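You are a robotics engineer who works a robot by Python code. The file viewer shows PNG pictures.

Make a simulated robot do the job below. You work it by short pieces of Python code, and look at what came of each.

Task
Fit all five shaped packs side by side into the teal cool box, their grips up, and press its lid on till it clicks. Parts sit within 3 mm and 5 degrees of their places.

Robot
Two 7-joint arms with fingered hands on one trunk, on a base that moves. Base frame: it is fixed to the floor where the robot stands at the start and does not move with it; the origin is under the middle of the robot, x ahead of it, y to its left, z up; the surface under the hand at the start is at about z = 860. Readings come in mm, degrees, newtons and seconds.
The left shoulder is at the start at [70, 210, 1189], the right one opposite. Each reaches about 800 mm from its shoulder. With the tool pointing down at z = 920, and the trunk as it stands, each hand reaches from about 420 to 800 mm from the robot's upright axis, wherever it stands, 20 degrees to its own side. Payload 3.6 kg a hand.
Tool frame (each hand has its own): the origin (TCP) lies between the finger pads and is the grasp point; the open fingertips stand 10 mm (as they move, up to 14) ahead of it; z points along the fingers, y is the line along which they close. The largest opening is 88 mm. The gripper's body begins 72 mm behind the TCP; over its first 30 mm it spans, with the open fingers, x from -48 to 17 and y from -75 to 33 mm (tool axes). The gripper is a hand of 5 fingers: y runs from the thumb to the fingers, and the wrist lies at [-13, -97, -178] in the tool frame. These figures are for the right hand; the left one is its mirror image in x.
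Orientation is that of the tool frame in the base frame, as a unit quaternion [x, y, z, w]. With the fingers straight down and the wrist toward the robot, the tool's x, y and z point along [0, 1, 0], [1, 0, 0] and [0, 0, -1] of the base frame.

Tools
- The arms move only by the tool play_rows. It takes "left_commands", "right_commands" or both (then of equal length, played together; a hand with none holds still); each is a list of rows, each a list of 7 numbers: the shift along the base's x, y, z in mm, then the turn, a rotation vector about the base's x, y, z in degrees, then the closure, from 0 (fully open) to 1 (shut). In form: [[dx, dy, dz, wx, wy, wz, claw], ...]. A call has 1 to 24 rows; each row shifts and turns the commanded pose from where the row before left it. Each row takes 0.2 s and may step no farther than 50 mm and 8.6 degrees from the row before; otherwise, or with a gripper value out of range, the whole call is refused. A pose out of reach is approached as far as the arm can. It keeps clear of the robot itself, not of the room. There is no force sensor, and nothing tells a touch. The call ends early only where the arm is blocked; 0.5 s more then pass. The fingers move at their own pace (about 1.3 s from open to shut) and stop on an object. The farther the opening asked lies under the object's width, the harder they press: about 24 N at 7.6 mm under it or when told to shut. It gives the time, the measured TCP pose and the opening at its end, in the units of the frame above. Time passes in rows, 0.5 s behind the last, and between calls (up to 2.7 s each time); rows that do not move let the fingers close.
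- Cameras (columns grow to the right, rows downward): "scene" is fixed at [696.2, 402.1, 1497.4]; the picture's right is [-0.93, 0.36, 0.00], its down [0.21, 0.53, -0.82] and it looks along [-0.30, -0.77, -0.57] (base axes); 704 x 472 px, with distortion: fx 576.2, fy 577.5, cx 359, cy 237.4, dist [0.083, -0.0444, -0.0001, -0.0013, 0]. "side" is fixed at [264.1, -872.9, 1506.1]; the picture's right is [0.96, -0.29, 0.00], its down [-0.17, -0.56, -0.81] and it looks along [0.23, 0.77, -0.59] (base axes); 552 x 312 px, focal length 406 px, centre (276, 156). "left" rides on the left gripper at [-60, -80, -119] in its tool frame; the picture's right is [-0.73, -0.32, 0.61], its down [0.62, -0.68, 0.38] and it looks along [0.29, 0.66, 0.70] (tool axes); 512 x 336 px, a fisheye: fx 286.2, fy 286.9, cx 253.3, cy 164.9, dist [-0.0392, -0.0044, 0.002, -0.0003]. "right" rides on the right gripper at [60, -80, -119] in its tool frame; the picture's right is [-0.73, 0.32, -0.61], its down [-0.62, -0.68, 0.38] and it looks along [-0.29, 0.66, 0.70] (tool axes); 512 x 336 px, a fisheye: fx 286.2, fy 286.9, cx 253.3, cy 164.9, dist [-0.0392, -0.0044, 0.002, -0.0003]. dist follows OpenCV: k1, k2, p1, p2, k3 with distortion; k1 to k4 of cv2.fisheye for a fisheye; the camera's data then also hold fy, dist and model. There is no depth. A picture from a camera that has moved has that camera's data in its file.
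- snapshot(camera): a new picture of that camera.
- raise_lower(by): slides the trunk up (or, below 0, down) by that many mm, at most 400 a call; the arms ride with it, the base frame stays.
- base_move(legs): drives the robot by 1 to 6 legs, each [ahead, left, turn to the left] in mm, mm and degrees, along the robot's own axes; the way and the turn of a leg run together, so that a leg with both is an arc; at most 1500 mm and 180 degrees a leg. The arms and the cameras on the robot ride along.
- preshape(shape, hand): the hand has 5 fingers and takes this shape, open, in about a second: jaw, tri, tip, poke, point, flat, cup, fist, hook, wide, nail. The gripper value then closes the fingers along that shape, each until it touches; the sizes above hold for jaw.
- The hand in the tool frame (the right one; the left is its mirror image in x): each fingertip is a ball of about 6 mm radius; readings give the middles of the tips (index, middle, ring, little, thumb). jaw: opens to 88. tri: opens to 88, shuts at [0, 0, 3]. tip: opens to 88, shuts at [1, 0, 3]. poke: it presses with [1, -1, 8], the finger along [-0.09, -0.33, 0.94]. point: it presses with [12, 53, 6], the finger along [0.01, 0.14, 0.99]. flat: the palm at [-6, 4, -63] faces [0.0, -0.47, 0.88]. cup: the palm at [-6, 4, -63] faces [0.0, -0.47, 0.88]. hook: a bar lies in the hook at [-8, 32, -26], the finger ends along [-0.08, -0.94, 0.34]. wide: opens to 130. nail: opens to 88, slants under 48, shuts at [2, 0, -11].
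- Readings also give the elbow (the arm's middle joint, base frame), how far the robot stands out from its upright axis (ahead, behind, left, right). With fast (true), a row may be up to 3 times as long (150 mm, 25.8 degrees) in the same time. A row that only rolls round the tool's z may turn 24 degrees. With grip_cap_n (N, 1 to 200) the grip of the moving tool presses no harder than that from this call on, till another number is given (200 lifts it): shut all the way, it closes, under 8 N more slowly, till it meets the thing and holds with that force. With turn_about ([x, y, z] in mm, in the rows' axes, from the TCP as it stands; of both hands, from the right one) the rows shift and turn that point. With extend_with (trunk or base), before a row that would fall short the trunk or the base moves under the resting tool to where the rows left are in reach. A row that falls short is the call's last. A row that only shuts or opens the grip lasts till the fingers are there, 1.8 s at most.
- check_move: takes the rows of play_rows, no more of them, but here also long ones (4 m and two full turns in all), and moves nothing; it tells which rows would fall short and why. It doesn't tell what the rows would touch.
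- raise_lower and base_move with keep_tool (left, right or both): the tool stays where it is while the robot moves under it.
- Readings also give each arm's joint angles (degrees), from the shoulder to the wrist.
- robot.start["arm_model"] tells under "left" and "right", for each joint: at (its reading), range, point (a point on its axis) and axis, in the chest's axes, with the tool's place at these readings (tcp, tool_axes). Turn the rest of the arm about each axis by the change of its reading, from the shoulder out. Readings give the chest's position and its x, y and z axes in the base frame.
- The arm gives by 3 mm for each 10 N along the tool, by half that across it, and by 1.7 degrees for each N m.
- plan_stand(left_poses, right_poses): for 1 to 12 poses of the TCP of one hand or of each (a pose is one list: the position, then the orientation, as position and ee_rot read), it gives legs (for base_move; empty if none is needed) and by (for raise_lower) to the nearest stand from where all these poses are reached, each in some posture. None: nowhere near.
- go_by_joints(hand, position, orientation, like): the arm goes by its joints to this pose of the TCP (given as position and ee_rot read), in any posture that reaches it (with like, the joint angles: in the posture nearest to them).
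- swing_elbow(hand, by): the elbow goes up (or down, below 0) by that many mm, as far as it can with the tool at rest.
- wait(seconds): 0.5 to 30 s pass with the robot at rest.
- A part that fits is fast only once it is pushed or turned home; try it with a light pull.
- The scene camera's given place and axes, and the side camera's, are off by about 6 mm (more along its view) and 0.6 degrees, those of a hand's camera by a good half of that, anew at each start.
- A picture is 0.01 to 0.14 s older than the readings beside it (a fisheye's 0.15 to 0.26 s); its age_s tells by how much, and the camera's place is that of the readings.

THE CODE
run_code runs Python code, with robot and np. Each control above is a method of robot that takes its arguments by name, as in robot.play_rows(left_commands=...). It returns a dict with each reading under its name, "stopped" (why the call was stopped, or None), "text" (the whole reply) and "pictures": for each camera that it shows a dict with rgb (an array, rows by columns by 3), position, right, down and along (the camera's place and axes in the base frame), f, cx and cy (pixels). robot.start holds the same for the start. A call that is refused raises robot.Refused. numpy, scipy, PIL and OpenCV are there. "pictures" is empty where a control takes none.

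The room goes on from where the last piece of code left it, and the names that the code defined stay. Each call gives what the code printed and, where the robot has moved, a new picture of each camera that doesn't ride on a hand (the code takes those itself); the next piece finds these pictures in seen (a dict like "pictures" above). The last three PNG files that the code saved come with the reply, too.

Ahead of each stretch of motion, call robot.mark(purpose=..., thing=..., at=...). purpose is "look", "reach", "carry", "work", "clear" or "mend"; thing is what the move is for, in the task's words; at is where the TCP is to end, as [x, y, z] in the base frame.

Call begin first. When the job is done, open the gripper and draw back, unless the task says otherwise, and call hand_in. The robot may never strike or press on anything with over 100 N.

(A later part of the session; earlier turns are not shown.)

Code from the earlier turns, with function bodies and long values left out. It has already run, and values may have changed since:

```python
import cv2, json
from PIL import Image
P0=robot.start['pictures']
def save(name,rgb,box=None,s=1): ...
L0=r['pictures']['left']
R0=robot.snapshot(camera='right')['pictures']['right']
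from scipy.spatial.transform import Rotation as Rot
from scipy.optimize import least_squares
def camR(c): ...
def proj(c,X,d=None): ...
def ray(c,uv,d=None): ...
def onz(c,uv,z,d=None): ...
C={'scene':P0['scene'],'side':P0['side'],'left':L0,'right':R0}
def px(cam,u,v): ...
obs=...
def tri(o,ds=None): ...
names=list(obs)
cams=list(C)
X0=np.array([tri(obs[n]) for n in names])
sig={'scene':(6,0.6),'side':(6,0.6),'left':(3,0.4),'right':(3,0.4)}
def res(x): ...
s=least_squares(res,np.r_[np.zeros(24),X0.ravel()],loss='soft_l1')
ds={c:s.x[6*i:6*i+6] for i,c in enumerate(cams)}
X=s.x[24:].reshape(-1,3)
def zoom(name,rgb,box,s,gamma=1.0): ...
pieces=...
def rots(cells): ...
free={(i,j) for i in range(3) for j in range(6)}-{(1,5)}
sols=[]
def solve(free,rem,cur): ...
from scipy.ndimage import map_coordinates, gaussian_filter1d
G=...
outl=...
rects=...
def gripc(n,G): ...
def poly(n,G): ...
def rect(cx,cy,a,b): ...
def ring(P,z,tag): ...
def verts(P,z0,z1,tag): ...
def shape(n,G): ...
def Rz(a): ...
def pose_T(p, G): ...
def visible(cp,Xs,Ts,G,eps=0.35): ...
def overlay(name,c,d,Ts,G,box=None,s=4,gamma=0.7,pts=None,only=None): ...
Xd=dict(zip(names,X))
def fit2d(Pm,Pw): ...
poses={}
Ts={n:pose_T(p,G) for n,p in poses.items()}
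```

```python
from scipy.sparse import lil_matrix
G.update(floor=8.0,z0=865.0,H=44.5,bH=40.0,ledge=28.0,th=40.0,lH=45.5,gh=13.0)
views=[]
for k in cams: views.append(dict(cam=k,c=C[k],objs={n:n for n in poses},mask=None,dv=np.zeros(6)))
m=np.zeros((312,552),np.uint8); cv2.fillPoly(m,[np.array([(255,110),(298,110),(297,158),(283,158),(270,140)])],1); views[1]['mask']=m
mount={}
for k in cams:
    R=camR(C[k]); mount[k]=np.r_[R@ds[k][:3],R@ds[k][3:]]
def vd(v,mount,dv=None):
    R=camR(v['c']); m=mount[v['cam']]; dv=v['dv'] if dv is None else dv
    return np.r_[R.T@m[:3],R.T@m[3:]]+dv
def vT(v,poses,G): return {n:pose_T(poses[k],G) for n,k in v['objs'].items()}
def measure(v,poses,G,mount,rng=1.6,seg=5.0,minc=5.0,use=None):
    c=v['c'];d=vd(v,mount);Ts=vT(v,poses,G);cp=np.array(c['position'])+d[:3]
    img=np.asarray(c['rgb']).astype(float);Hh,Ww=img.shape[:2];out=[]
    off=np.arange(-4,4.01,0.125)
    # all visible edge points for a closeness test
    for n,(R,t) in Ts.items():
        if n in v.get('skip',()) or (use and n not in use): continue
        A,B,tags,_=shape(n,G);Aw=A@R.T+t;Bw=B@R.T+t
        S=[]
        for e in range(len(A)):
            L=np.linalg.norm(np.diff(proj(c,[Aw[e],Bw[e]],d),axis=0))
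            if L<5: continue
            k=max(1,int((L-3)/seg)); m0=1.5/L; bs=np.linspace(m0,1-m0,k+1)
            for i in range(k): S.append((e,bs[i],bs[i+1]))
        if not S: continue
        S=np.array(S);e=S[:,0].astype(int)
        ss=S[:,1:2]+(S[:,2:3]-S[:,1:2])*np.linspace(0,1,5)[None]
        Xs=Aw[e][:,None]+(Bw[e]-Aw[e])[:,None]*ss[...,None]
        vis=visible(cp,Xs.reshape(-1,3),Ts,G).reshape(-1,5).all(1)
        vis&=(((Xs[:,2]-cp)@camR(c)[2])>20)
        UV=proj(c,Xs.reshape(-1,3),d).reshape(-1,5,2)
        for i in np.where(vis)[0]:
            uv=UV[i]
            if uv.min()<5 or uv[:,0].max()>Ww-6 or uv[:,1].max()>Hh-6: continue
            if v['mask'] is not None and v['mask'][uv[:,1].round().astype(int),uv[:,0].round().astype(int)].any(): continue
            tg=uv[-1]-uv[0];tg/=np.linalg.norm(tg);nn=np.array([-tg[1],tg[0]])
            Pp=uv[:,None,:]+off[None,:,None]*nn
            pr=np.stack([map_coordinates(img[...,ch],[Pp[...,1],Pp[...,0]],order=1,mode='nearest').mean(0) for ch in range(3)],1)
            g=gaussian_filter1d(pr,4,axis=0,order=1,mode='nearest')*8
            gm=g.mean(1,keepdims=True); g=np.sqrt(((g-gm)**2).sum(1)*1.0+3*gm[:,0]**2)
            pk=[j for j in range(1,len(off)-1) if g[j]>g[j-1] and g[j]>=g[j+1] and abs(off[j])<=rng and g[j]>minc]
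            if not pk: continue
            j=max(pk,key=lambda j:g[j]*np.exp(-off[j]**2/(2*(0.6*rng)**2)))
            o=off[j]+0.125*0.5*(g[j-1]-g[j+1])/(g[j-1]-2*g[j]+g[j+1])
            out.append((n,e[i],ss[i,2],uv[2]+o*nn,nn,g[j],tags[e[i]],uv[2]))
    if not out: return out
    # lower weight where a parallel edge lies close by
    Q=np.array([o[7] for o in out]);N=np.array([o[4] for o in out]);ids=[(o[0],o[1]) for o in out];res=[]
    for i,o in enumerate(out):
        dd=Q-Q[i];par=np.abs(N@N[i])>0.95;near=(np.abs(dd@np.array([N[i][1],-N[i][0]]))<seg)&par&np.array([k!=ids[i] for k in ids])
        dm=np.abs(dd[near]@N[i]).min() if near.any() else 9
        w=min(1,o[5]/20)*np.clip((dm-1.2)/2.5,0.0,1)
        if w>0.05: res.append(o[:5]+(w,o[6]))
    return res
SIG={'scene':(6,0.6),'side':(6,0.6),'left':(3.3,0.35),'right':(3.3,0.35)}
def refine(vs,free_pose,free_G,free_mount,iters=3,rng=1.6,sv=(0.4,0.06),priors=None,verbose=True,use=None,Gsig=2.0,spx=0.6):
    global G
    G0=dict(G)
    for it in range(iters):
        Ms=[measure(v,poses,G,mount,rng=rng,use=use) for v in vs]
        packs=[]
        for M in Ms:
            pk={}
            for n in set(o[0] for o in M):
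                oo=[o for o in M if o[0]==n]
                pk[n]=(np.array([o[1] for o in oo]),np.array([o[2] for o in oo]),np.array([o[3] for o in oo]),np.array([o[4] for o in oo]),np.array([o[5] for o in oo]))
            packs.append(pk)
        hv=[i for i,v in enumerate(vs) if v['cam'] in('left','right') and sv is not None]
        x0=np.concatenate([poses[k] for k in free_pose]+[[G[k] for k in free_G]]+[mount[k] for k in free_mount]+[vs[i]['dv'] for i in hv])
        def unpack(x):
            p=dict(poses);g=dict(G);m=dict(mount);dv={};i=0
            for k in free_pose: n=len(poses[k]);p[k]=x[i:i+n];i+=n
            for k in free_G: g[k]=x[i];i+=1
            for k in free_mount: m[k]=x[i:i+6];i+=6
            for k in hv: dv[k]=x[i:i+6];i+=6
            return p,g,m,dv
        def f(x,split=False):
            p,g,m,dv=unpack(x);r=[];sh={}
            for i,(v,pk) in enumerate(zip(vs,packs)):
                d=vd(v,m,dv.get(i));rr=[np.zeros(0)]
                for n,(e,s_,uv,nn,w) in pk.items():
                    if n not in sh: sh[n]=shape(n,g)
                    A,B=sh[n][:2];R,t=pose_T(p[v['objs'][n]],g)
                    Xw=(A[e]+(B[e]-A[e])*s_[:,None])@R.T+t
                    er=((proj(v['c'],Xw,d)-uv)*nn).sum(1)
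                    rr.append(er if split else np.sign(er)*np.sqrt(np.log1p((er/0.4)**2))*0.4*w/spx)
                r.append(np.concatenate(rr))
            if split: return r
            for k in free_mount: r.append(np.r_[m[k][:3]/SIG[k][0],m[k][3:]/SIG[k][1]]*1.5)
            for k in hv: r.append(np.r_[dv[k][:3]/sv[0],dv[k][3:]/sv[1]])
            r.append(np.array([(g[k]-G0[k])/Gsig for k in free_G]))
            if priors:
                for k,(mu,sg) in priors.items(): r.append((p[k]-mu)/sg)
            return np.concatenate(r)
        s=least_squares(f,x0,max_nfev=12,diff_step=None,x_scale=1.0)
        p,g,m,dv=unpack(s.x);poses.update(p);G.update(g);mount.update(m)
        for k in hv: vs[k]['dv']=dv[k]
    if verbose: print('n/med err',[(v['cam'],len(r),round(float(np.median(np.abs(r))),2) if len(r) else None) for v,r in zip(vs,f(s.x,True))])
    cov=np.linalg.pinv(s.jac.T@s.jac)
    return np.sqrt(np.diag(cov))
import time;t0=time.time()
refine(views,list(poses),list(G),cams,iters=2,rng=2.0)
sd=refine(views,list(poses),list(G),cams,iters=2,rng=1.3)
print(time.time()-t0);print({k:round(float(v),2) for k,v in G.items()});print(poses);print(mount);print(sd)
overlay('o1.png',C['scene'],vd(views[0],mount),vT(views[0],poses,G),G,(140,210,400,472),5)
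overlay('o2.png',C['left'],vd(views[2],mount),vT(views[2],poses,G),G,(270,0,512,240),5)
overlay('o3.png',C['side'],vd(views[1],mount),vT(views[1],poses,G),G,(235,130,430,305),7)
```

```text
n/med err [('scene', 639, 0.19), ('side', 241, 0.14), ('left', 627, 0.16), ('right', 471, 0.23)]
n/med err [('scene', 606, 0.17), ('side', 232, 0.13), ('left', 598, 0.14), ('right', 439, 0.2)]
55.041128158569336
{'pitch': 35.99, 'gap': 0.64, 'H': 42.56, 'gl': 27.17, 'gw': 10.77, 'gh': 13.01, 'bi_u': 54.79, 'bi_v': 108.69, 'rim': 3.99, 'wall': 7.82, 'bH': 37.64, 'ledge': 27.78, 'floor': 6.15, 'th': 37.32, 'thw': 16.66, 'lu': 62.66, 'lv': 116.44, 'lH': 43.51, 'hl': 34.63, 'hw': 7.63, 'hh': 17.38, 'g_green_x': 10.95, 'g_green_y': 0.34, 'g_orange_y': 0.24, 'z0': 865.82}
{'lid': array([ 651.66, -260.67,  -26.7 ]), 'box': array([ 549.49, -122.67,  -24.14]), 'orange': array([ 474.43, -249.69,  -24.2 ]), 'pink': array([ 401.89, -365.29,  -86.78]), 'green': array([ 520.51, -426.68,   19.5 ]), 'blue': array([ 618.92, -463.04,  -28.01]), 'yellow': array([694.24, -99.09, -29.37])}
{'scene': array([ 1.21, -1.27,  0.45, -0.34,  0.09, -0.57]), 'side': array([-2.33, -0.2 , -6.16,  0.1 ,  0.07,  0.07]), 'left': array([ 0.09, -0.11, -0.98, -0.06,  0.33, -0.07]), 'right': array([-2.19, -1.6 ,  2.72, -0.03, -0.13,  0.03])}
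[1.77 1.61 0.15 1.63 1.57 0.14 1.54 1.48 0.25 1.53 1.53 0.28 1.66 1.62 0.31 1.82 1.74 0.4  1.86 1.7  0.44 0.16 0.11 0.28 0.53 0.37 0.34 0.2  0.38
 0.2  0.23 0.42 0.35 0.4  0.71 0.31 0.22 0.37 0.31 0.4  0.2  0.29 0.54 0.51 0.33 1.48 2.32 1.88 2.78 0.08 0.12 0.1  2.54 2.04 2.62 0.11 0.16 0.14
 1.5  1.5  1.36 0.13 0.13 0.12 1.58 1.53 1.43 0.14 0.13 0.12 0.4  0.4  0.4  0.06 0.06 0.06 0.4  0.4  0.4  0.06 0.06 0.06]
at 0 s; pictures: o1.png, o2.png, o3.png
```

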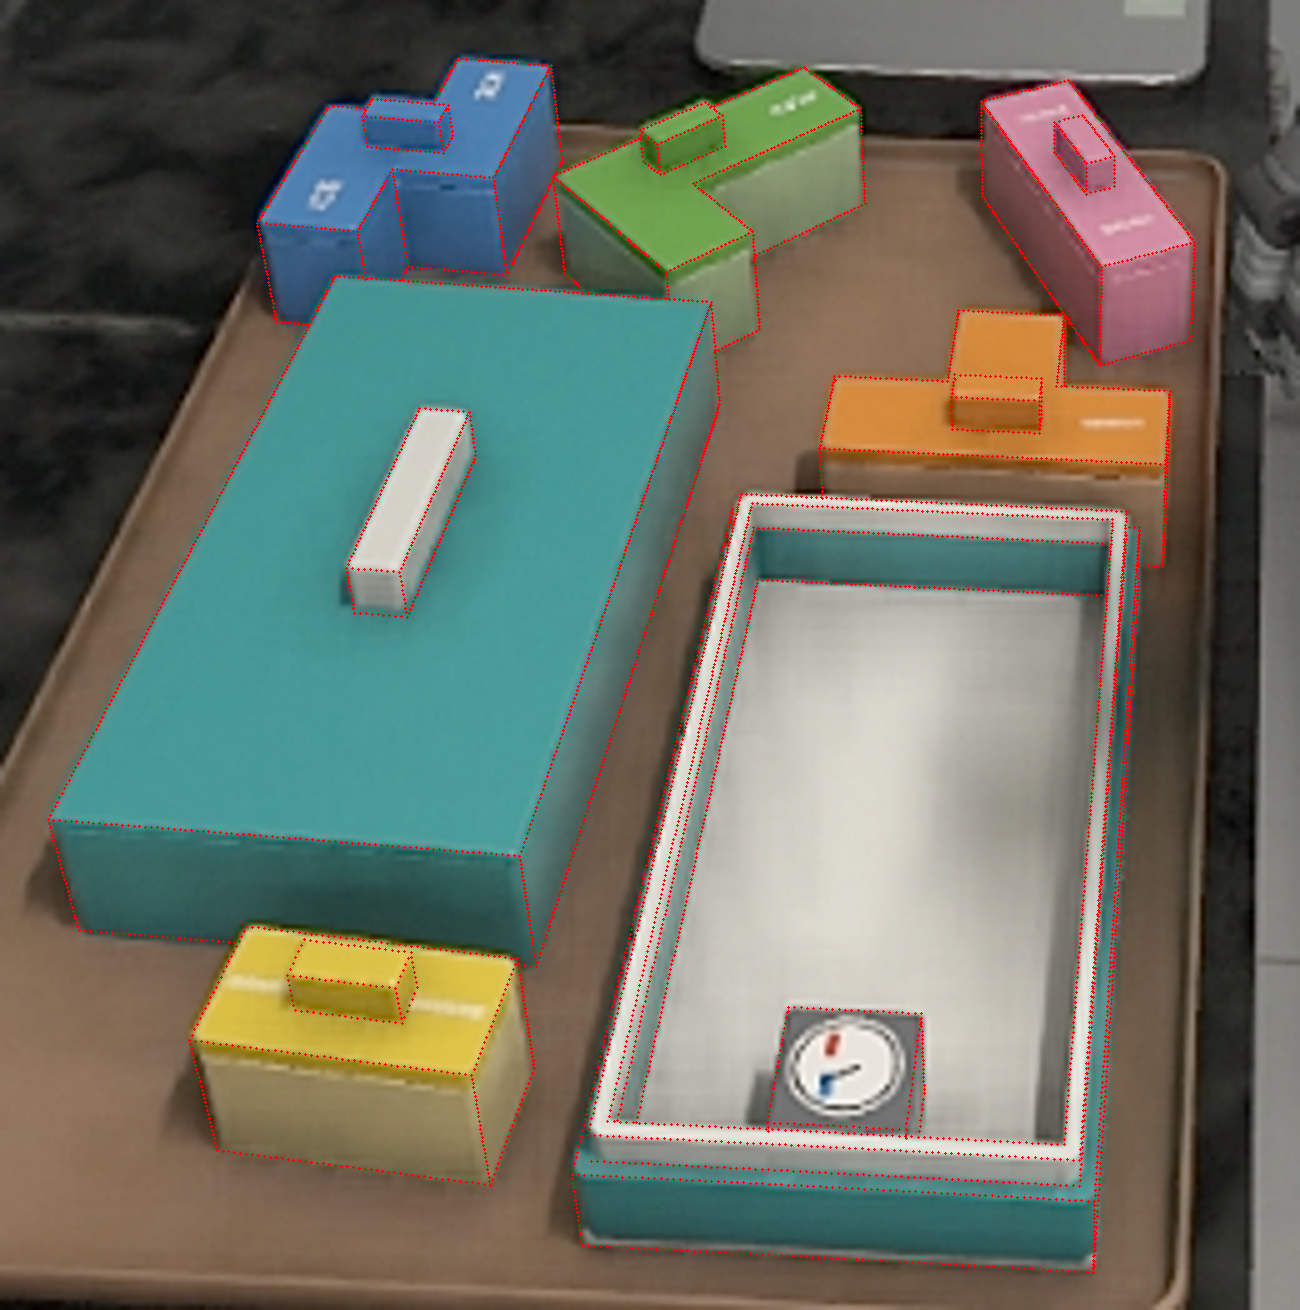

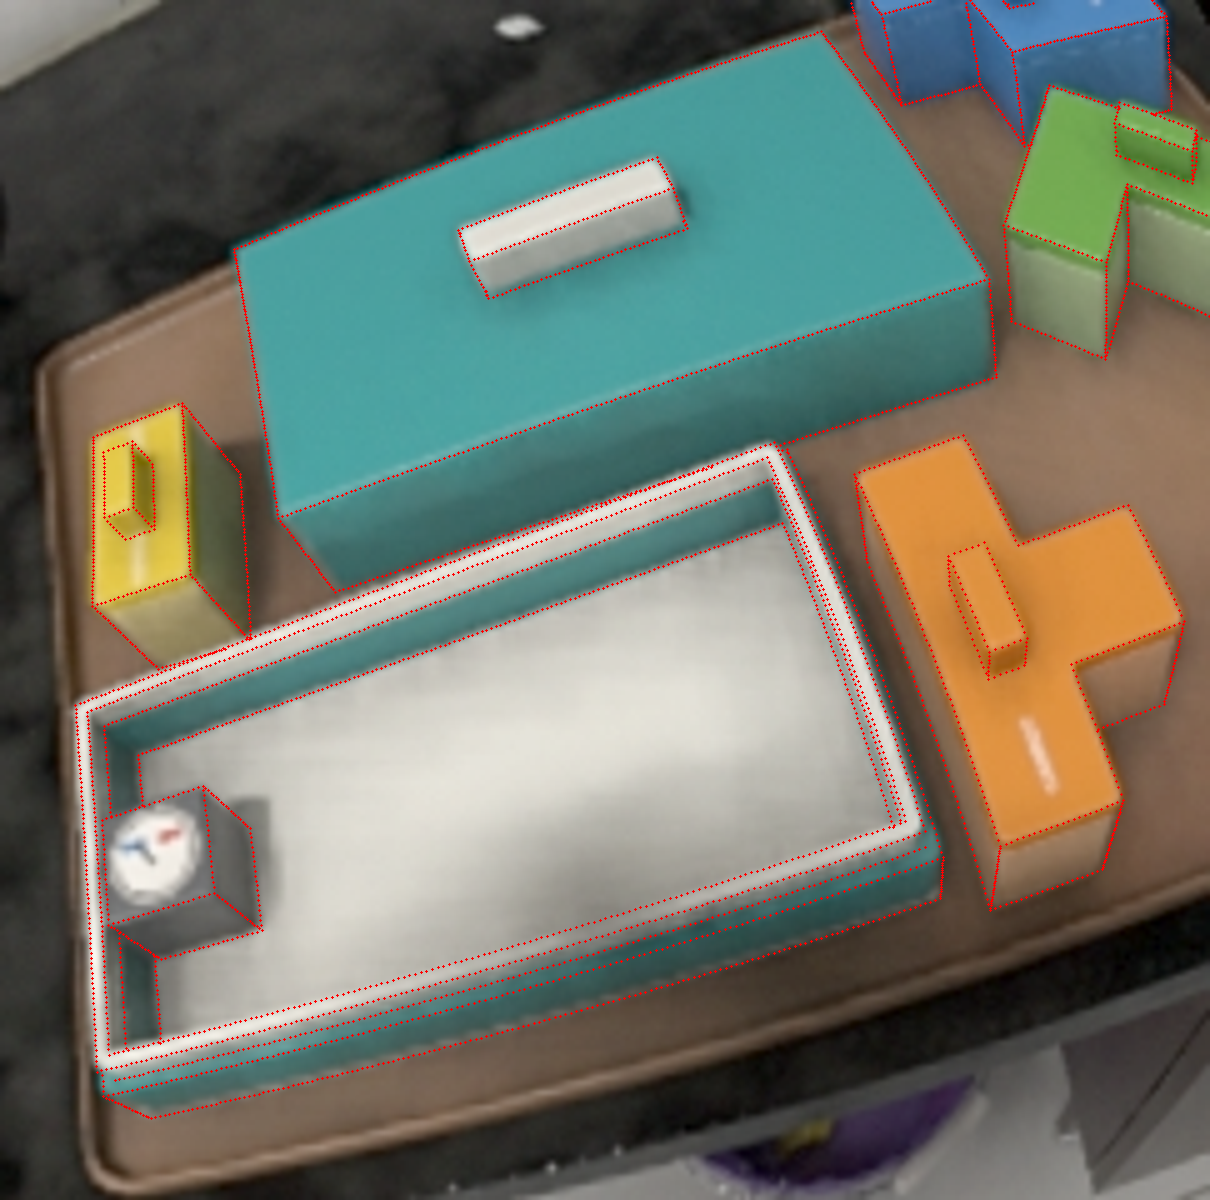

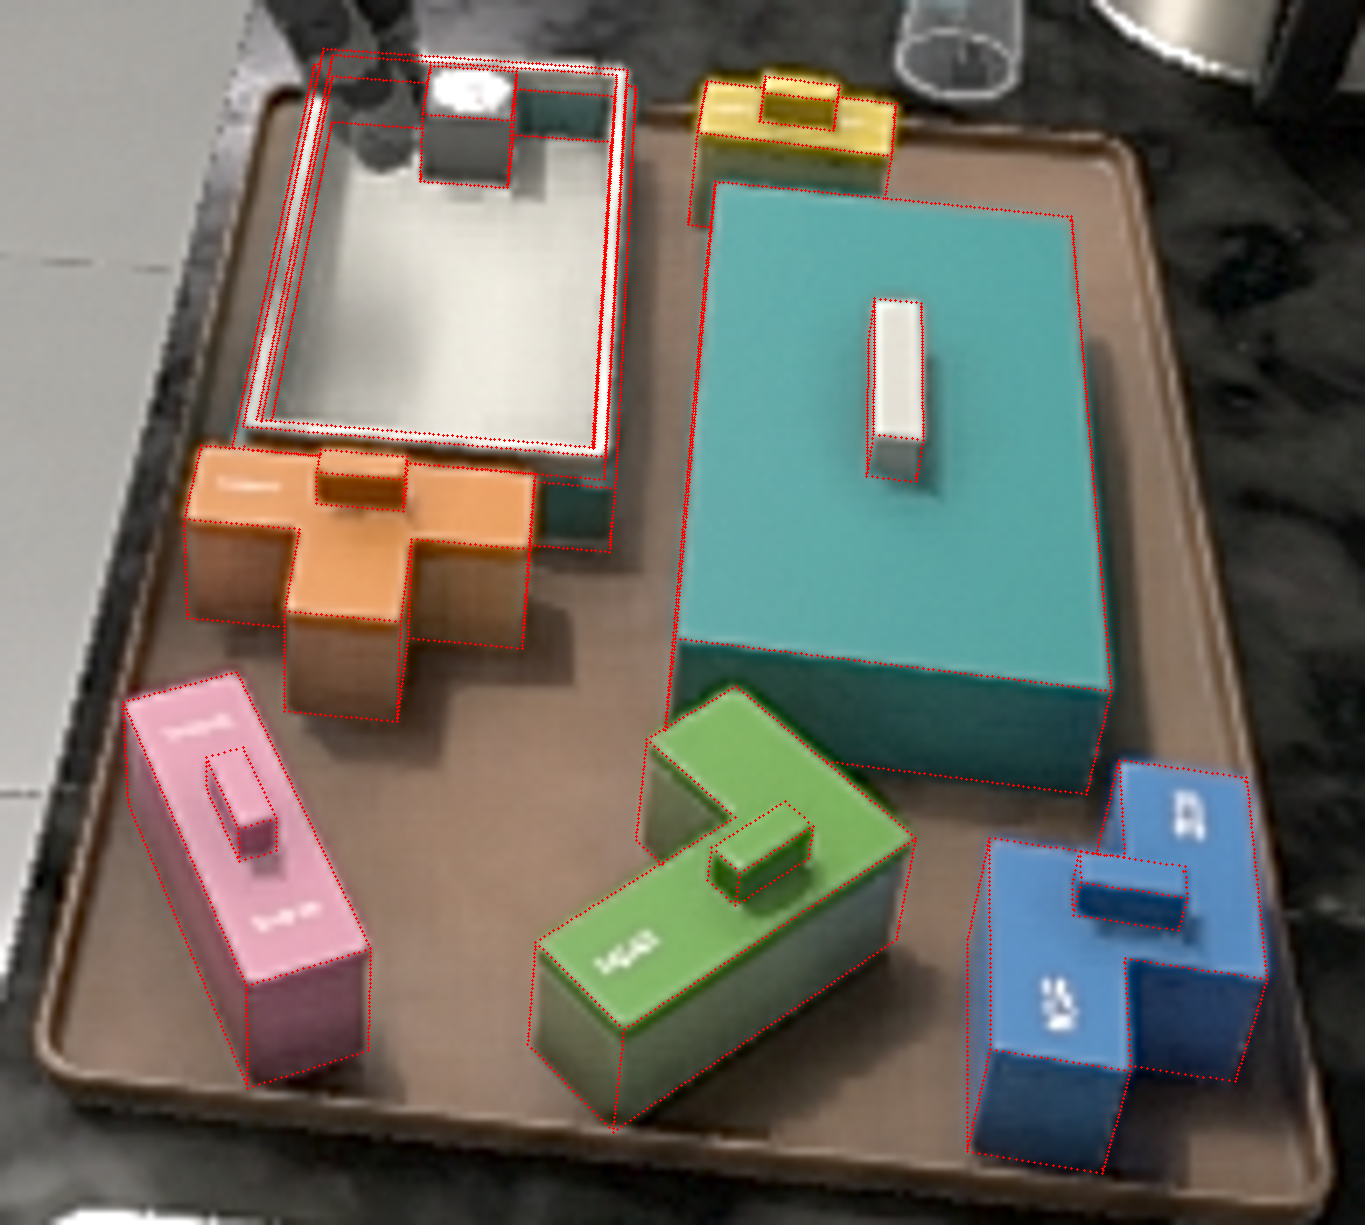

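```python
AM=robot.start['arm_model']
def Rtool(psi): 
    return Rz(psi)@np.array([[0,1,0],[1,0,0],[0,0,-1]],float)
def fk(hand,q,chest=np.array([2.1,-1.7,1189.3]),hd=0.0):
    m=AM[hand];R=np.eye(3);t=np.zeros(3);pts=[];axs=[]
    for i in range(7):
        p=np.array(m['point'][i]);a=np.array(m['axis'][i]);a=a/np.linalg.norm(a)
        pts.append(R@p+t);axs.append(R@a)
        Ri=Rot.from_rotvec(a*np.radians(q[i]-m['at'][i])).as_matrix()
        t=t+R@(p-Ri@p);R=R@Ri
    B=Rz(hd)
    return B@(R@np.array(m['tcp'])+t)+chest,B@R@np.array(m['tool_axes']).T,np.array(pts)@B.T+chest,np.array(axs)@B.T
def ik(hand,p,Rt,q0,chest=np.array([2.1,-1.7,1189.3]),hd=0.0,marg=3):
    rg=np.array(AM[hand]['range']);lo=rg[:,0]+marg;hi=rg[:,1]-marg;mid=rg.mean(1);hf=(hi-lo)/2
    def f(q):
        t,R,_,_=fk(hand,q,chest,hd)
        return np.r_[t-p,np.degrees(Rot.from_matrix(R@Rt.T).as_rotvec())*3,0.004*(q-q0),0.5*((q-mid)/hf)**3]
    s=least_squares(f,np.clip(q0,lo+.01,hi-.01),bounds=(lo,hi),max_nfev=40)
    return s.x,np.linalg.norm(s.fun[:6])
tgt_local={'pink':(0,-90,0),'green':(-36,-18,-90),'orange':(36,-18,-90),'blue':(18,54,0),'yellow':(-36,72,-90)}
def target(n,bp=None):
    bp=poses['box'] if bp is None else bp
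    if n=='lid': return np.array(bp[:3])
    u,v,a=tgt_local[n]; xy=bp[:2]+Rz(bp[2])[:2,:2]@[u,v]; return np.array([*xy,bp[2]+a])
def grip_xy(n,p):
    g=gripc(n,G) if n!='lid' else (0,0)
    return p[:2]+Rz(p[2])[:2,:2]@g
tasks={}
for n in ['pink','green','orange','blue','yellow','lid']:
    a=poses[n];b=target(n);o=0 if n=='lid' else 90
    tasks[n]=((*grip_xy(n,a),920,a[2]+o),(*grip_xy(n,b),926,b[2]+o))
    print(n,np.array(tasks[n]))
qR=np.array(robot.start['right_joint angles']);qL=np.array(robot.start['left_joint angles'])
for chest in [np.array([2.1,-1.7,1189.3]),np.array([80,-1.7,1189.3])]:
  print('chest',chest)
  for n in tasks:
    for k in (0,1):
        x,y,z,ps=tasks[n][k]
        q,e=ik('right',np.array([x,y,z]),Rtool(ps),qR,chest)
        q2,e2=ik('right',np.array([x,y,z+70]),Rtool(ps),q,chest)
        print(n,k,q.round(0),round(e,1),round(e2,1),fk('right',q,chest)[2][3].round(0))
print(robot.plan_stand(right_poses=[[*t[k][:3],*Rot.from_matrix(Rtool(t[k][3])).as_quat()] for t in tasks.values() for k in (0,1)])['text'])
```

```text
pink [[ 401.89 -365.29  920.      3.22]
 [ 512.68 -204.8   926.     65.86]]
green [[ 530.72 -422.7   920.    109.5 ]
 [ 505.11 -134.51  926.    -24.14]]
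orange [[ 474.53 -249.47  920.     65.8 ]
 [ 575.2  -153.92  926.    -24.14]]
blue [[ 618.92 -463.04  920.     61.99]
 [ 588.    -80.76  926.     65.86]]
yellow [[694.24 -99.09 920.    60.63]
 [546.08 -42.25 926.   -24.14]]
lid [[ 651.66 -260.67  920.    -26.7 ]
 [ 549.49 -122.67  926.    -24.14]]
chest [   2.1   -1.7 1189.3]
pink 0 [ 35.  98. -59. 130.  49. -40.  52.] 0.0 0.0 [  72. -517. 1213.]
pink 1 [ 62.  58. -69.  99.  95. -57. -33.] 0.0 0.0 [ 238. -456. 1113.]
green 0 [ 103.   48. -144.   52.  158.  -78. -129.] 22.1 32.4 [ 287. -427. 1217.]
green 1 [ 103.   33. -122.  116.   52.  -77.  117.] 0.0 0.0 [ 337. -357. 1236.]
orange 0 [ 53.  68. -62. 105.  98. -57. -38.] 0.0 0.0 [ 191. -484. 1118.]
orange 1 [  94.   35. -111.  100.   52.  -74.  101.] 0.0 0.0 [ 338. -362. 1200.]
blue 0 [  81.   39. -100.   11.  142.  -78.  -97.] 16.3 13.6 [ 323. -380. 1144.]
blue 1 [ 71.  33. -76.  79.  90. -57. -27.] 0.0 0.0 [ 330. -355. 1109.]
yellow 0 [ 76.  10. -67.  27.  95. -62. -54.] 0.0 0.0 [ 370. -237. 1127.]
yellow 1 [ 102.   14. -121.   97.   62.  -74.  117.] 0.0 0.0 [ 370. -259. 1241.]
lid 0 [ 79.  40. -90.  79.  47. -69.  75.] 0.0 0.0 [ 318. -387. 1144.]
lid 1 [  99.   30. -117.  105.   54.  -75.  110.] 0.0 0.0 [ 348. -340. 1221.]
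chest [  80.    -1.7 1189.3]
pink 0 [ 33. 113. -69. 141.  32. -29.  67.] 2.1 12.8 [ 106. -503. 1275.]
pink 1 [ 52.  69. -62. 118.  90. -54. -25.] 0.0 0.0 [ 262. -487. 1119.]
green 0 [ 111.   61. -144.   70.  149.  -78. -124.] 4.6 24.0 [ 309. -470. 1227.]
green 1 [ 112.   30. -132.  132.   52.  -78.  135.] 0.0 0.0 [ 412. -344. 1275.]
orange 0 [ 38.  80. -52. 122.  96. -50. -34.] 0.0 0.0 [ 209. -508. 1142.]
orange 1 [ 102.   38. -121.  119.   50.  -77.  116.] 0.0 0.0 [ 403. -378. 1229.]
blue 0 [ 68.  62. -71.  52. 119. -75. -81.] 0.0 0.0 [ 308. -468. 1136.]
blue 1 [ 68.  43. -76. 102.  81. -55. -12.] 0.0 0.0 [ 374. -401. 1105.]
yellow 0 [ 72.  32. -77.  72.  91. -55. -28.] 0.0 0.0 [ 412. -348. 1112.]
yellow 1 [ 110.   12. -127.  115.   63.  -75.  134.] 0.0 0.0 [ 440. -249. 1279.]
lid 0 [ 83.  52. -97. 102.  45. -74.  87.] 0.0 0.0 [ 359. -433. 1159.]
lid 1 [ 107.   30. -126.  122.   54.  -77.  126.] 0.0 0.0 [ 418. -342. 1256.]
legs: [[150.0, 0.0, 0.0]]
by: 100.0
at 0 s; pictures: scene, side
```

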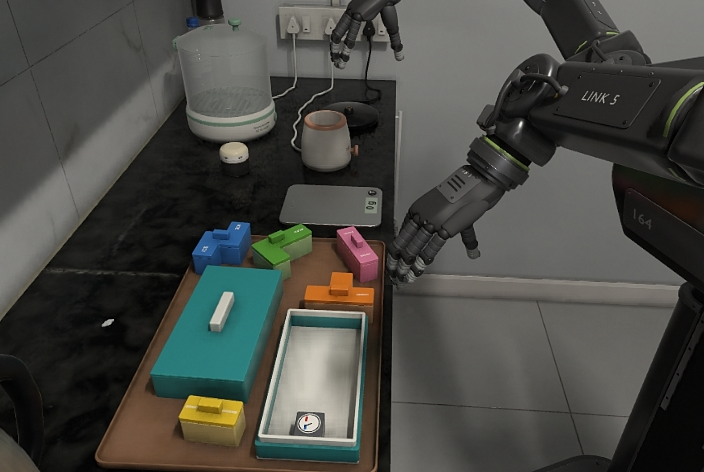

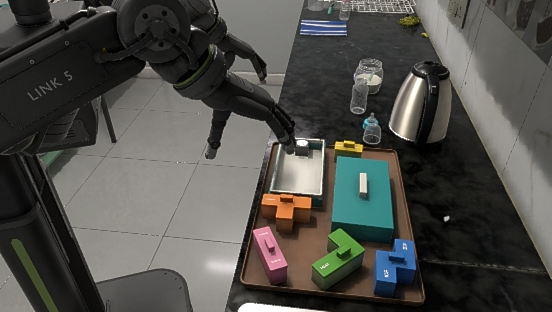

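```python
dS=vd(views[0],mount);dD=vd(views[1],mount);dL=vd(views[2],mount);dR=vd(views[3],mount)
bu=Rz(poses['box'][2])[:,0];bv=Rz(poses['box'][2])[:,1]
e=onz(C['scene'],[(391,460),(392,380),(395,230),(396,90)],860,dS);print(e,e@bu)
e=onz(C['side'],[(226,310),(262,165),(302,5)],860,dD);print(e,e@bu)
for z in (150,200,250,300):
    print(z,onz(C['side'],[(100,282),(165,269),(183,275),(192,308)],z,dD)[:,:2].round(0).tolist(),onz(C['left'],[(433,335),(465,312),(480,308),(500,316),(511,332)],z,dL)[:,:2].round(0).tolist())
def swivel_solutions(hand,p,Rt,chest,hd):
    # analytic-ish: best joint margin over a few seeds
    best=None
    for q0 in ([60,60,-70,100,90,-55,0],[100,40,-120,100,55,-70,100],[70,60,-80,70,120,-70,-70]):
        q,e=ik(hand,p,Rt,np.array(q0,float),chest,hd)
        if best is None or e<best[1]: best=(q,e)
        if e<0.2: break
    return best
t0=time.time()
for (fw,lat,hd,z) in [(60,-150,-24,1189),(60,-150,-10,1189),(60,-150,0,1189),(100,-150,-24,1189),(60,-220,-24,1189),(60,-220,-10,1189),(60,-150,-24,1270),(100,-100,-24,1270),(60,-100,-10,1270),(60,-150,0,1270)]:
    ch=bu*fw+bv*lat+[0,0,z];out=[]
    for n in tasks:
        for k in (0,1):
            x,y,zz,ps=tasks[n][k]
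            q,e=swivel_solutions('right',np.array([x,y,zz+30]),Rtool(ps),ch,hd)
            out.append(f"{n[0]}{k}:{q[3]:.0f}/{q[5]:.0f}"+(f"!{e:.0f}" if e>0.3 else ''))
    print(fw,lat,hd,z,' '.join(out))
print(time.time()-t0)
```

```text
[[  498.71    14.74   860.  ]
 [  447.16  -100.2    860.  ]
 [  290.78  -444.24   860.  ]
 [  -11.72 -1124.66   860.  ]] [449.07 449.03 447.04 449.28]
[[ 298.71 -443.47  860.  ]
 [ 473.57  -49.09  860.  ]
 [1076.39 1306.73  860.  ]] [453.96 452.23 447.82]
150 [[-116.0, 300.0], [137.0, 289.0], [205.0, 237.0], [220.0, 76.0]] [[201.0, -1.0], [202.0, -138.0], [176.0, -192.0], [93.0, -243.0], [4.0, -255.0]]
200 [[-102.0, 256.0], [142.0, 246.0], [207.0, 196.0], [221.0, 41.0]] [[208.0, -6.0], [209.0, -137.0], [185.0, -188.0], [106.0, -237.0], [20.0, -248.0]]
250 [[-89.0, 213.0], [146.0, 204.0], [209.0, 156.0], [223.0, 6.0]] [[215.0, -11.0], [216.0, -136.0], [193.0, -184.0], [118.0, -231.0], [36.0, -241.0]]
300 [[-75.0, 170.0], [151.0, 161.0], [211.0, 115.0], [224.0, -29.0]] [[222.0, -17.0], [224.0, -134.0], [201.0, -181.0], [130.0, -225.0], [53.0, -235.0]]
60 -150 -24 1189 p0:122/-65 p1:70/-55 g0:38/-78!25 g1:74/-78!9 o0:85/-54 o1:59/-78!18 b0:11/-70!26 b1:45/-45!37 y0:36/-33!95 y1:72/-75!69 l0:36/-64!17 l1:66/-78!25
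60 -150 -10 1189 p0:134/-70 p1:88/-53 g0:51/-78!3 g1:86/-72 o0:100/-53 o1:69/-72 b0:32/-72 b1:44/-56 y0:14/-45!44 y1:61/-78!17 l0:54/-70 l1:71/-73
60 -150 0 1189 p0:141/-66!2 p1:99/-53 g0:65/-78 g1:97/-72 o0:110/-53 o1:82/-72 b0:55/-67 b1:64/-54 y0:11/-55!17 y1:67/-75 l0:71/-72 l1:84/-72
100 -150 -24 1189 p0:130/-68 p1:82/-54 g0:47/-78!7 g1:83/-78!13 o0:95/-53 o1:67/-78!14 b0:12/-75!1 b1:51/-47!24 y0:40/-35!76 y1:77/-78!69 l0:42/-72!1 l1:73/-78!24
60 -220 -24 1189 p0:114/-65 p1:51/-56 g0:29/-78!30 g1:72/-78!49 o0:72/-54 o1:61/-68!64 b0:11/-65!36 b1:50/-34!83 y0:42/-25!140 y1:71/-64!118 l0:41/-58!57 l1:66/-70!71
60 -220 -10 1189 p0:126/-70 p1:74/-54 g0:43/-78!6 g1:65/-78!1 o0:90/-53 o1:46/-78!7 b0:11/-72!1 b1:31/-47!25 y0:22/-34!82 y1:59/-76!59 l0:21/-66!5 l1:54/-78!15
60 -150 -24 1270 p0:117/-65 p1:64/-49 g0:25/-78!25 g1:69/-78!9 o0:79/-51 o1:55/-72!23 b0:11/-61!35 b1:42/-39!45 y0:35/-28!105 y1:67/-71!72 l0:33/-56!26 l1:62/-76!28
100 -100 -24 1270 p0:128/-67 p1:85/-51 g0:40/-78!4 g1:87/-76 o0:96/-50 o1:70/-74 b0:11/-71!6 b1:44/-50 y0:34/-36!56 y1:73/-78!38 l0:52/-66 l1:72/-77
60 -100 -10 1270 p0:131/-64 p1:91/-50 g0:44/-78 g1:93/-74 o0:101/-49 o1:78/-72 b0:13/-74 b1:56/-49 y0:11/-45!32 y1:65/-76 l0:61/-66 l1:80/-73
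60 -150 0 1270 p0:135/-69 p1:94/-43 g0:58/-78 g1:92/-74 o0:105/-48 o1:77/-73 b0:46/-64 b1:57/-47 y0:11/-44!27 y1:60/-76 l0:64/-68 l1:78/-73
47.07391428947449
at 0 s; pictures: none, as the robot has not moved
```

```python
AMp={h:(np.array(AM[h]['point']),np.array(AM[h]['axis'])/np.linalg.norm(AM[h]['axis'],axis=1,keepdims=True),np.array(AM[h]['at']),np.array(AM[h]['tcp']),np.array(AM[h]['tool_axes']).T,np.array(AM[h]['range'])) for h in AM}
def Rz(a):
    c,s=np.cos(np.radians(a)),np.sin(np.radians(a));return np.array([[c,-s,0],[s,c,0],[0,0,1.]])
def fk(hand,q,chest=np.array([2.1,-1.7,1189.3]),hd=0.0):
    P,A,at,tcp,TA,_=AMp[hand];R=Rz(hd);t=np.array(chest,float);pts=np.zeros((7,3));axs=np.zeros((7,3))
    for i in range(7):
        pts[i]=R@P[i]+t;axs[i]=R@A[i]
        Ri=cv2.Rodrigues(A[i]*np.radians(q[i]-at[i]))[0]
        t=t+R@(P[i]-Ri@P[i]);R=R@Ri
    return R@tcp+t,R@TA,pts,axs
def ik(hand,p,Rt,q0,chest=np.array([2.1,-1.7,1189.3]),hd=0.0,marg=2,n=40):
    rg=AMp[hand][5];lo=rg[:,0]+marg;hi=rg[:,1]-marg;mid=rg.mean(1);hf=(hi-lo)/2
    q=np.clip(np.array(q0,float),lo,hi)
    for it in range(n):
        t,R,pts,axs=fk(hand,q,chest,hd)
        e=np.r_[p-t,cv2.Rodrigues(Rt@R.T)[0].ravel()*170]
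        J=np.vstack([np.cross(axs,t-pts).T,axs.T*170])*np.pi/180
        s=(q-mid)/hf; w=1.0*s**6; dw=6*s**5/hf
        bar=np.maximum(0,np.abs(q-mid)-hf)*np.sign(q-mid)
        Aa=np.vstack([J,np.diag(dw),np.diag((bar!=0)*20.),np.eye(7)*0.03]);b=np.r_[e,-w,-bar*20,np.zeros(7)]
        dq=np.linalg.lstsq(Aa,b,rcond=None)[0];dq*=min(1,12/np.abs(dq).max());q=q+dq
        if np.abs(dq).max()<0.15: break
    t,R,_,_=fk(hand,q,chest,hd)
    return q,np.linalg.norm(np.r_[p-t,cv2.Rodrigues(Rt@R.T)[0].ravel()*170])
t0=time.time();rs=[]
for fw in (100,125):
 for lat in (-30,-80,-130):
  for hd in (-10,0,10):
   for z in (1230,1300):
    ch=bu*fw+bv*lat+[0,0,z];out=[];worst=99
    for n in tasks:
        for k in (0,1):
            x,y,zz,ps=tasks[n][k]
            q,e=ik('right',np.array([x,y,zz+30]),Rtool(ps),[70,60,-85,90,85,-60,30-ps],ch,hd)
            rg=AMp['right'][5];mg=np.minimum(q-rg[:,0],rg[:,1]-q);mg[3]=min(mg[3],(q[3]-20)/2)
            worst=min(worst,mg.min()-e)
            out.append(f"{n[0]}{k}:{q[3]:.0f}/{q[5]:.0f}"+(f"!{e:.0f}" if e>1 else ''))
    rs.append((round(worst,1),fw,lat,hd,z,' '.join(out)))
for r in sorted(rs,reverse=True)[:18]: print(*r)
print(time.time()-t0)
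```

```text
6.8 100 -30 -10 1300 p0:136/-51 p1:105/-45 g0:61/-74 g1:111/-70 o0:112/-43 o1:98/-68 b0:46/-63 b1:81/-47 y0:40/-49 y1:89/-72 l0:83/-63 l1:100/-69
4.1 125 -30 -10 1300 p0:140/-53 p1:110/-45 g0:71/-71 g1:114/-71 o0:117/-42 o1:102/-69 b0:59/-60 b1:87/-47 y0:52/-48 y1:92/-73 l0:90/-65 l1:104/-70
3.6 100 -30 0 1300 p0:140/-47 p1:113/-41 g0:72/-71 g1:118/-73 o0:119/-37 o1:107/-70 b0:60/-60 b1:92/-45 y0:60/-46 y1:98/-70 l0:94/-66 l1:109/-71
3.3 100 -80 0 1300 p0:141/-58 p1:109/-43 g0:73/-69 g1:109/-71 o0:117/-40 o1:97/-69 b0:62/-57 b1:83/-46 y0:45/-47 y1:86/-71 l0:87/-65 l1:99/-70
2.3 125 -80 -10 1300 p0:139/-63 p1:105/-46 g0:70/-69 g1:104/-71 o0:114/-44 o1:92/-69 b0:60/-58 b1:76/-48 y0:31/-47 y1:78/-76 l0:81/-65 l1:93/-70
-0.4 125 -130 0 1300 p0:142/-70!2 p1:107/-45 g0:80/-65 g1:101/-71 o0:117/-43 o1:90/-69 b0:72/-52 b1:77/-46 y0:35/-46 y1:73/-75 l0:83/-66 l1:90/-70
-1.6 100 -80 -10 1230 p0:142/-61!4 p1:106/-51 g0:68/-75 g1:107/-68 o0:115/-51 o1:93/-67 b0:57/-62 b1:77/-51 y0:28/-53 y1:81/-73 l0:81/-64 l1:95/-68
-2.1 100 -30 10 1300 p0:142/-42!4 p1:121/-35 g0:80/-70 g1:126/-76 o0:125/-29 o1:115/-73 b0:69/-56 b1:102/-43 y0:75/-43 y1:107/-71 l0:103/-68 l1:117/-73
-3.9 100 -30 -10 1230 p0:142/-54!6 p1:111/-51 g0:69/-77 g1:117/-68 o0:118/-50 o1:104/-67 b0:56/-64 b1:87/-51 y0:51/-53 y1:95/-70 l0:90/-64 l1:106/-67
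-6.1 125 -30 0 1300 p0:142/-46!8 p1:118/-41 g0:81/-69 g1:121/-73 o0:124/-36 o1:111/-71 b0:70/-56 b1:97/-46 y0:69/-45 y1:101/-71 l0:100/-67 l1:112/-71
-6.4 100 -130 10 1300 p0:142/-63!8 p1:111/-41 g0:81/-66 g1:107/-71 o0:120/-38 o1:96/-70 b0:72/-51 b1:84/-45 y0:49/-45 y1:82/-71 l0:88/-67 l1:97/-70
-8.0 125 -80 0 1300 p0:142/-58!10 p1:114/-43 g0:81/-67 g1:112/-72 o0:121/-40 o1:101/-70 b0:72/-53 b1:88/-46 y0:56/-45 y1:88/-72 l0:92/-67 l1:102/-70
-8.6 100 -80 10 1300 p0:142/-51!10 p1:117/-38 g0:81/-68 g1:117/-73 o0:123/-33 o1:107/-71 b0:71/-53 b1:94/-44 y0:64/-44 y1:95/-71 l0:97/-68 l1:108/-72
-10.9 125 -130 -10 1230 p0:142/-64!10 p1:104/-51 g0:75/-70 g1:98/-71 o0:115/-51 o1:85/-69 b0:67/-58 b1:70/-51 y0:16/-51!6 y1:74/-79!13 l0:77/-65 l1:86/-71
-12.3 100 -130 0 1300 p0:139/-67 p1:103/-45 g0:71/-68 g1:98/-70 o0:112/-42 o1:86/-68 b0:62/-55 b1:71/-46 y0:9/-48!7 y1:70/-73 l0:77/-65 l1:87/-70
-14.6 125 -30 10 1300 p0:142/-39!16 p1:125/-35 g0:87/-68 g1:128/-76 o0:130/-28 o1:119/-74 b0:77/-51 b1:107/-44 y0:81/-42 y1:109/-72 l0:108/-70 l1:120/-74
-17.4 100 -130 0 1230 p0:142/-61!19 p1:109/-51 g0:78/-71 g1:104/-68 o0:118/-49 o1:92/-68 b0:70/-58 b1:78/-51 y0:34/-52 y1:77/-73 l0:83/-66 l1:93/-68
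-18.6 125 -80 -10 1230 p0:142/-55!20 p1:111/-51 g0:77/-72 g1:110/-69 o0:120/-51 o1:97/-67 b0:68/-59 b1:83/-51 y0:45/-51 y1:85/-74 l0:87/-65 l1:99/-69
3.4499545097351074
at 0 s; pictures: none, as the robot has not moved
```

```python
rs=[]
for fx_,fy_ in ((80,-60),(80,-85),(65,-85),(90,-75),(70,-70)):
  for hd in (-5,0):
   for z in (1310,1340,1370):
    ch=np.array([fx_,fy_,z]);out=[];worst=99
    for n in tasks:
        for k in (0,1):
          for dz in (0,60):
            x,y,zz,ps=tasks[n][k]
            q,e=ik('right',np.array([x,y,zz+dz]),Rtool(ps),[70,60,-85,90,85,-60,30-ps],ch,hd)
            rg=AMp['right'][5];mg=np.minimum(q-rg[:,0],rg[:,1]-q);mg[3]=min(mg[3],(q[3]-20)/2)
            worst=min(worst,mg.min()-e)
          out.append(f"{n[0]}{k}:{q[3]:.0f}/{q[5]:.0f}"+(f"!{e:.0f}" if e>1 else ''))
    rs.append((round(worst,1),fx_,fy_,hd,z,' '.join(out)))
for r in sorted(rs,reverse=True)[:12]: print(*r)
ch=np.array([80,-75,1340.])
for p,ps in (((470,200,1080),-40),((480,220,1050),-45),((500,200,1100),-30),((460,200,1030),-45)):
    q,e=ik('left',np.array(p,float),Rtool(ps),qL,ch,0);print(p,ps,q.round(0),round(e,1),fk('left',q,ch)[2][[3,5]].round(0).tolist())
    Rt=Rtool(ps);R0_=Rtool(0);c=dict(L0);c['position']=np.array(p)+Rt@[-60,-80,-119]
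    for k in('right','down','along'): c[k]=Rt@R0_.T@L0[k]
    Rb,tb=pose_T(poses['box'],G)
    print(proj(c,np.c_[rect(0,0,58,112),np.full(4,38)]@Rb.T+tb).round(0).tolist())
```

```text
7.5 80 -60 -5 1340 p0:136/-47 p1:108/-42 g0:65/-73 g1:115/-72 o0:115/-39 o1:102/-69 b0:51/-62 b1:86/-45 y0:51/-47 y1:94/-71 l0:88/-64 l1:105/-70
6.3 80 -85 0 1370 p0:136/-50 p1:109/-37 g0:70/-69 g1:112/-73 o0:115/-33 o1:101/-71 b0:58/-57 b1:86/-42 y0:53/-43 y1:91/-72 l0:89/-65 l1:102/-71
6.1 70 -70 0 1340 p0:138/-47 p1:110/-40 g0:68/-72 g1:116/-73 o0:117/-36 o1:104/-70 b0:56/-60 b1:88/-44 y0:55/-46 y1:95/-70 l0:91/-65 l1:106/-71
5.9 80 -60 0 1370 p0:134/-44 p1:109/-36 g0:65/-71 g1:115/-74 o0:114/-32 o1:103/-71 b0:52/-60 b1:88/-41 y0:55/-43 y1:95/-71 l0:90/-64 l1:105/-72
5.7 80 -60 0 1340 p0:138/-45 p1:112/-39 g0:70/-72 g1:118/-73 o0:118/-35 o1:107/-70 b0:57/-60 b1:92/-44 y0:60/-45 y1:99/-71 l0:94/-65 l1:109/-71
5.7 80 -85 -5 1340 p0:138/-53 p1:109/-43 g0:69/-71 g1:112/-71 o0:116/-39 o1:100/-69 b0:57/-59 b1:85/-46 y0:48/-47 y1:90/-72 l0:87/-65 l1:102/-70
5.6 90 -75 0 1370 p0:136/-48 p1:111/-37 g0:71/-69 g1:115/-74 o0:117/-32 o1:104/-71 b0:59/-57 b1:90/-42 y0:58/-42 y1:94/-72 l0:92/-65 l1:105/-72
5.6 65 -85 0 1340 p0:138/-51 p1:109/-41 g0:69/-71 g1:113/-72 o0:116/-37 o1:101/-70 b0:57/-59 b1:86/-45 y0:51/-46 y1:91/-71 l0:89/-65 l1:103/-70
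5.1 90 -75 -5 1340 p0:139/-50 p1:111/-42 g0:71/-71 g1:115/-72 o0:117/-39 o1:103/-70 b0:59/-60 b1:88/-46 y0:55/-46 y1:94/-72 l0:91/-65 l1:105/-70
4.4 70 -70 0 1370 p0:133/-46 p1:107/-37 g0:64/-71 g1:112/-73 o0:113/-33 o1:100/-70 b0:50/-60 b1:85/-41 y0:49/-44 y1:91/-71 l0:87/-64 l1:102/-71
4.3 90 -75 -5 1370 p0:134/-49 p1:107/-39 g0:66/-70 g1:111/-73 o0:113/-36 o1:99/-70 b0:53/-59 b1:84/-43 y0:49/-44 y1:90/-72 l0:87/-64 l1:101/-71
4.3 70 -70 -5 1310 p0:140/-51 p1:109/-45 g0:67/-74 g1:115/-70 o0:116/-43 o1:102/-68 b0:54/-62 b1:86/-48 y0:50/-50 y1:93/-70 l0:89/-64 l1:104/-69
(470, 200, 1080) -40 [ 76.  90. -94. 131.  75. -40.   5.] 0.0 [[178.0, 444.0, 1330.0], [404.0, 272.0, 1258.0]]
[[415.0, -2.0], [363.0, -10.0], [295.0, 73.0], [347.0, 96.0]]
(480, 220, 1050) -45 [ 72.  88. -94. 123.  84. -35. -12.] 0.0 [[186.0, 443.0, 1325.0], [420.0, 297.0, 1228.0]]
[[396.0, -21.0], [343.0, -23.0], [280.0, 61.0], [335.0, 75.0]]
(500, 200, 1100) -30 [ 83.  86. -96. 130.  69. -45.  21.] 0.0 [[199.0, 441.0, 1330.0], [422.0, 259.0, 1278.0]]
[[472.0, 12.0], [419.0, -9.0], [343.0, 67.0], [395.0, 102.0]]
(460, 200, 1030) -45 [ 68.  87. -96. 127.  73. -32.  -3.] 0.0 [[187.0, 442.0, 1321.0], [400.0, 277.0, 1208.0]]
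[[381.0, -22.0], [328.0, -23.0], [259.0, 65.0], [312.0, 79.0]]
at 0 s; pictures: none, as the robot has not moved
```

```python
def show(r,hand='right'):
    print('t',r['t'],'stopped',r['stopped'])
    for h in ([hand] if hand!='both' else ['left','right']):
        R=Rot.from_quat(r[h+'_ee_rot']).as_matrix();psi=np.degrees(np.arctan2(R[1,1],R[0,1]))
        tl=np.degrees(Rot.from_matrix(R@Rtool(psi).T).as_rotvec())
        print(h,np.array(r[h+'_position']),'psi %.2f'%psi,'tilt',tl[:2],'open',r[h+'_opening'],'q',r[h+'_joint angles'])
        print('  tips',r[h+'_fingertips'])
    print('  base',r['robot x, y, heading'],'chest',r['chest position'])
robot.mark(purpose='reach',thing='pink pack',at=[402,-365,919])
r=robot.base_move(legs=[[78,-70,0]]);show(r,'both')
r=robot.raise_lower(by=150,keep_tool='both');show(r,'both')
r=robot.preshape(shape='tri',hand='right');show(r,'both');print(r['text'])
```

```text
t 2.1 stopped None
left [ 512.6 -119.3 1104.2] psi 0.08 tilt [0.08 0.24] open 87.5 q [121.6, 12.6, -101.3, 113.9, 80.0, -80.9, 102.6]
  tips [[-5.0, 48.8, 2.0], [9.0, 50.2, 2.8], [23.0, 49.3, 0.4], [36.7, 48.0, -16.4], [-0.1, -50.4, 0.9]]
right [ 437.  -511.  1200.9] psi -0.16 tilt [0.08 0.24] open 87.6 q [55.4, 114.3, -28.3, 116.8, 107.6, -72.9, 14.4]
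  tips [[5.0, 48.7, 1.2], [-8.8, 49.7, 3.6], [-22.5, 50.3, -0.2], [-36.1, 48.4, -16.0], [-0.4, -50.4, 0.9]]
  base [73.6, -72.1, -0.1] chest [79.3, -70.9, 1190.4]
t 5.0 stopped None
left [ 512.2 -119.  1102.1] psi 0.08 tilt [0.08 0.08] open 87.5 q [107.1, 7.0, -116.0, 115.8, 58.9, -75.1, 117.7]
  tips [[-5.0, 48.8, 2.0], [9.0, 50.2, 2.8], [23.0, 49.3, 0.4], [36.7, 48.0, -16.4], [-0.1, -50.4, 0.9]]
right [ 434.7 -511.  1200.7] psi -0.16 tilt [0.08 0.08] open 88.0 q [56.3, 119.0, -59.2, 128.9, 91.5, -44.9, 18.5]
  tips [[5.0, 48.7, 1.2], [-8.8, 49.7, 3.6], [-22.5, 50.3, -0.2], [-36.1, 48.4, -16.0], [-0.4, -50.4, 0.9]]
  base [73.6, -72.1, -0.1] chest [80.4, -71.3, 1338.4]
t 5.9 stopped None
left [ 512.2 -119.  1102.5] psi 0.08 tilt [0.08 0.08] open 87.5 q [107.2, 7.0, -115.9, 115.9, 59.0, -75.2, 117.6]
  tips [[-5.0, 48.8, 2.0], [9.0, 50.2, 2.8], [23.0, 49.3, 0.4], [36.7, 48.0, -16.4], [-0.1, -50.4, 0.9]]
right [ 435.  -511.  1201.2] psi -0.16 tilt [0.08 0.08] open 86.3 q [56.3, 119.0, -59.1, 128.9, 91.5, -45.0, 18.5]
  tips [[7.9, 48.9, 1.4], [-7.3, 50.4, 2.4], [-20.7, -5.9, -41.5], [-30.9, -7.5, -46.7], [-0.4, -50.4, 0.9]]
  base [73.6, -72.1, -0.1] chest [80.4, -71.2, 1338.5]
t: 5.9
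left_position: [512.2, -119.0, 1102.5]
left_ee_rot: [0.707, 0.708, 0.0, -0.001]
left_opening: 87.5
left_shape: jaw
left_fingertips: [[-5.0, 48.8, 2.0], [9.0, 50.2, 2.8], [23.0, 49.3, 0.4], [36.7, 48.0, -16.4], [-0.1, -50.4, 0.9]]
left_joint angles: [107.2, 7.0, -115.9, 115.9, 59.0, -75.2, 117.6]
left_elbow: [446.2, 153.4, 1417.8]
right_position: [435.0, -511.0, 1201.2]
right_ee_rot: [0.708, 0.706, 0.0, -0.001]
right_opening: 86.3
right_shape: tri
right_fingertips: [[7.9, 48.9, 1.4], [-7.3, 50.4, 2.4], [-20.7, -5.9, -41.5], [-30.9, -7.5, -46.7], [-0.4, -50.4, 0.9]]
right_joint angles: [56.3, 119.0, -59.1, 128.9, 91.5, -45.0, 18.5]
right_elbow: [50.8, -559.7, 1422.6]
trunk travel left (down, up): [-875.0, 65.0]
robot x, y, heading: [73.6, -72.1, -0.1]
stands out: [499.0, 267.0, 291.0, 558.0]
chest position: [80.4, -71.2, 1338.5]
chest axes: [[1.0, 0.0001, -0.0018], [0.0, 1.0, 0.0017], [0.0018, -0.0017, 1.0]]
at 6 s; pictures: scene, side
```

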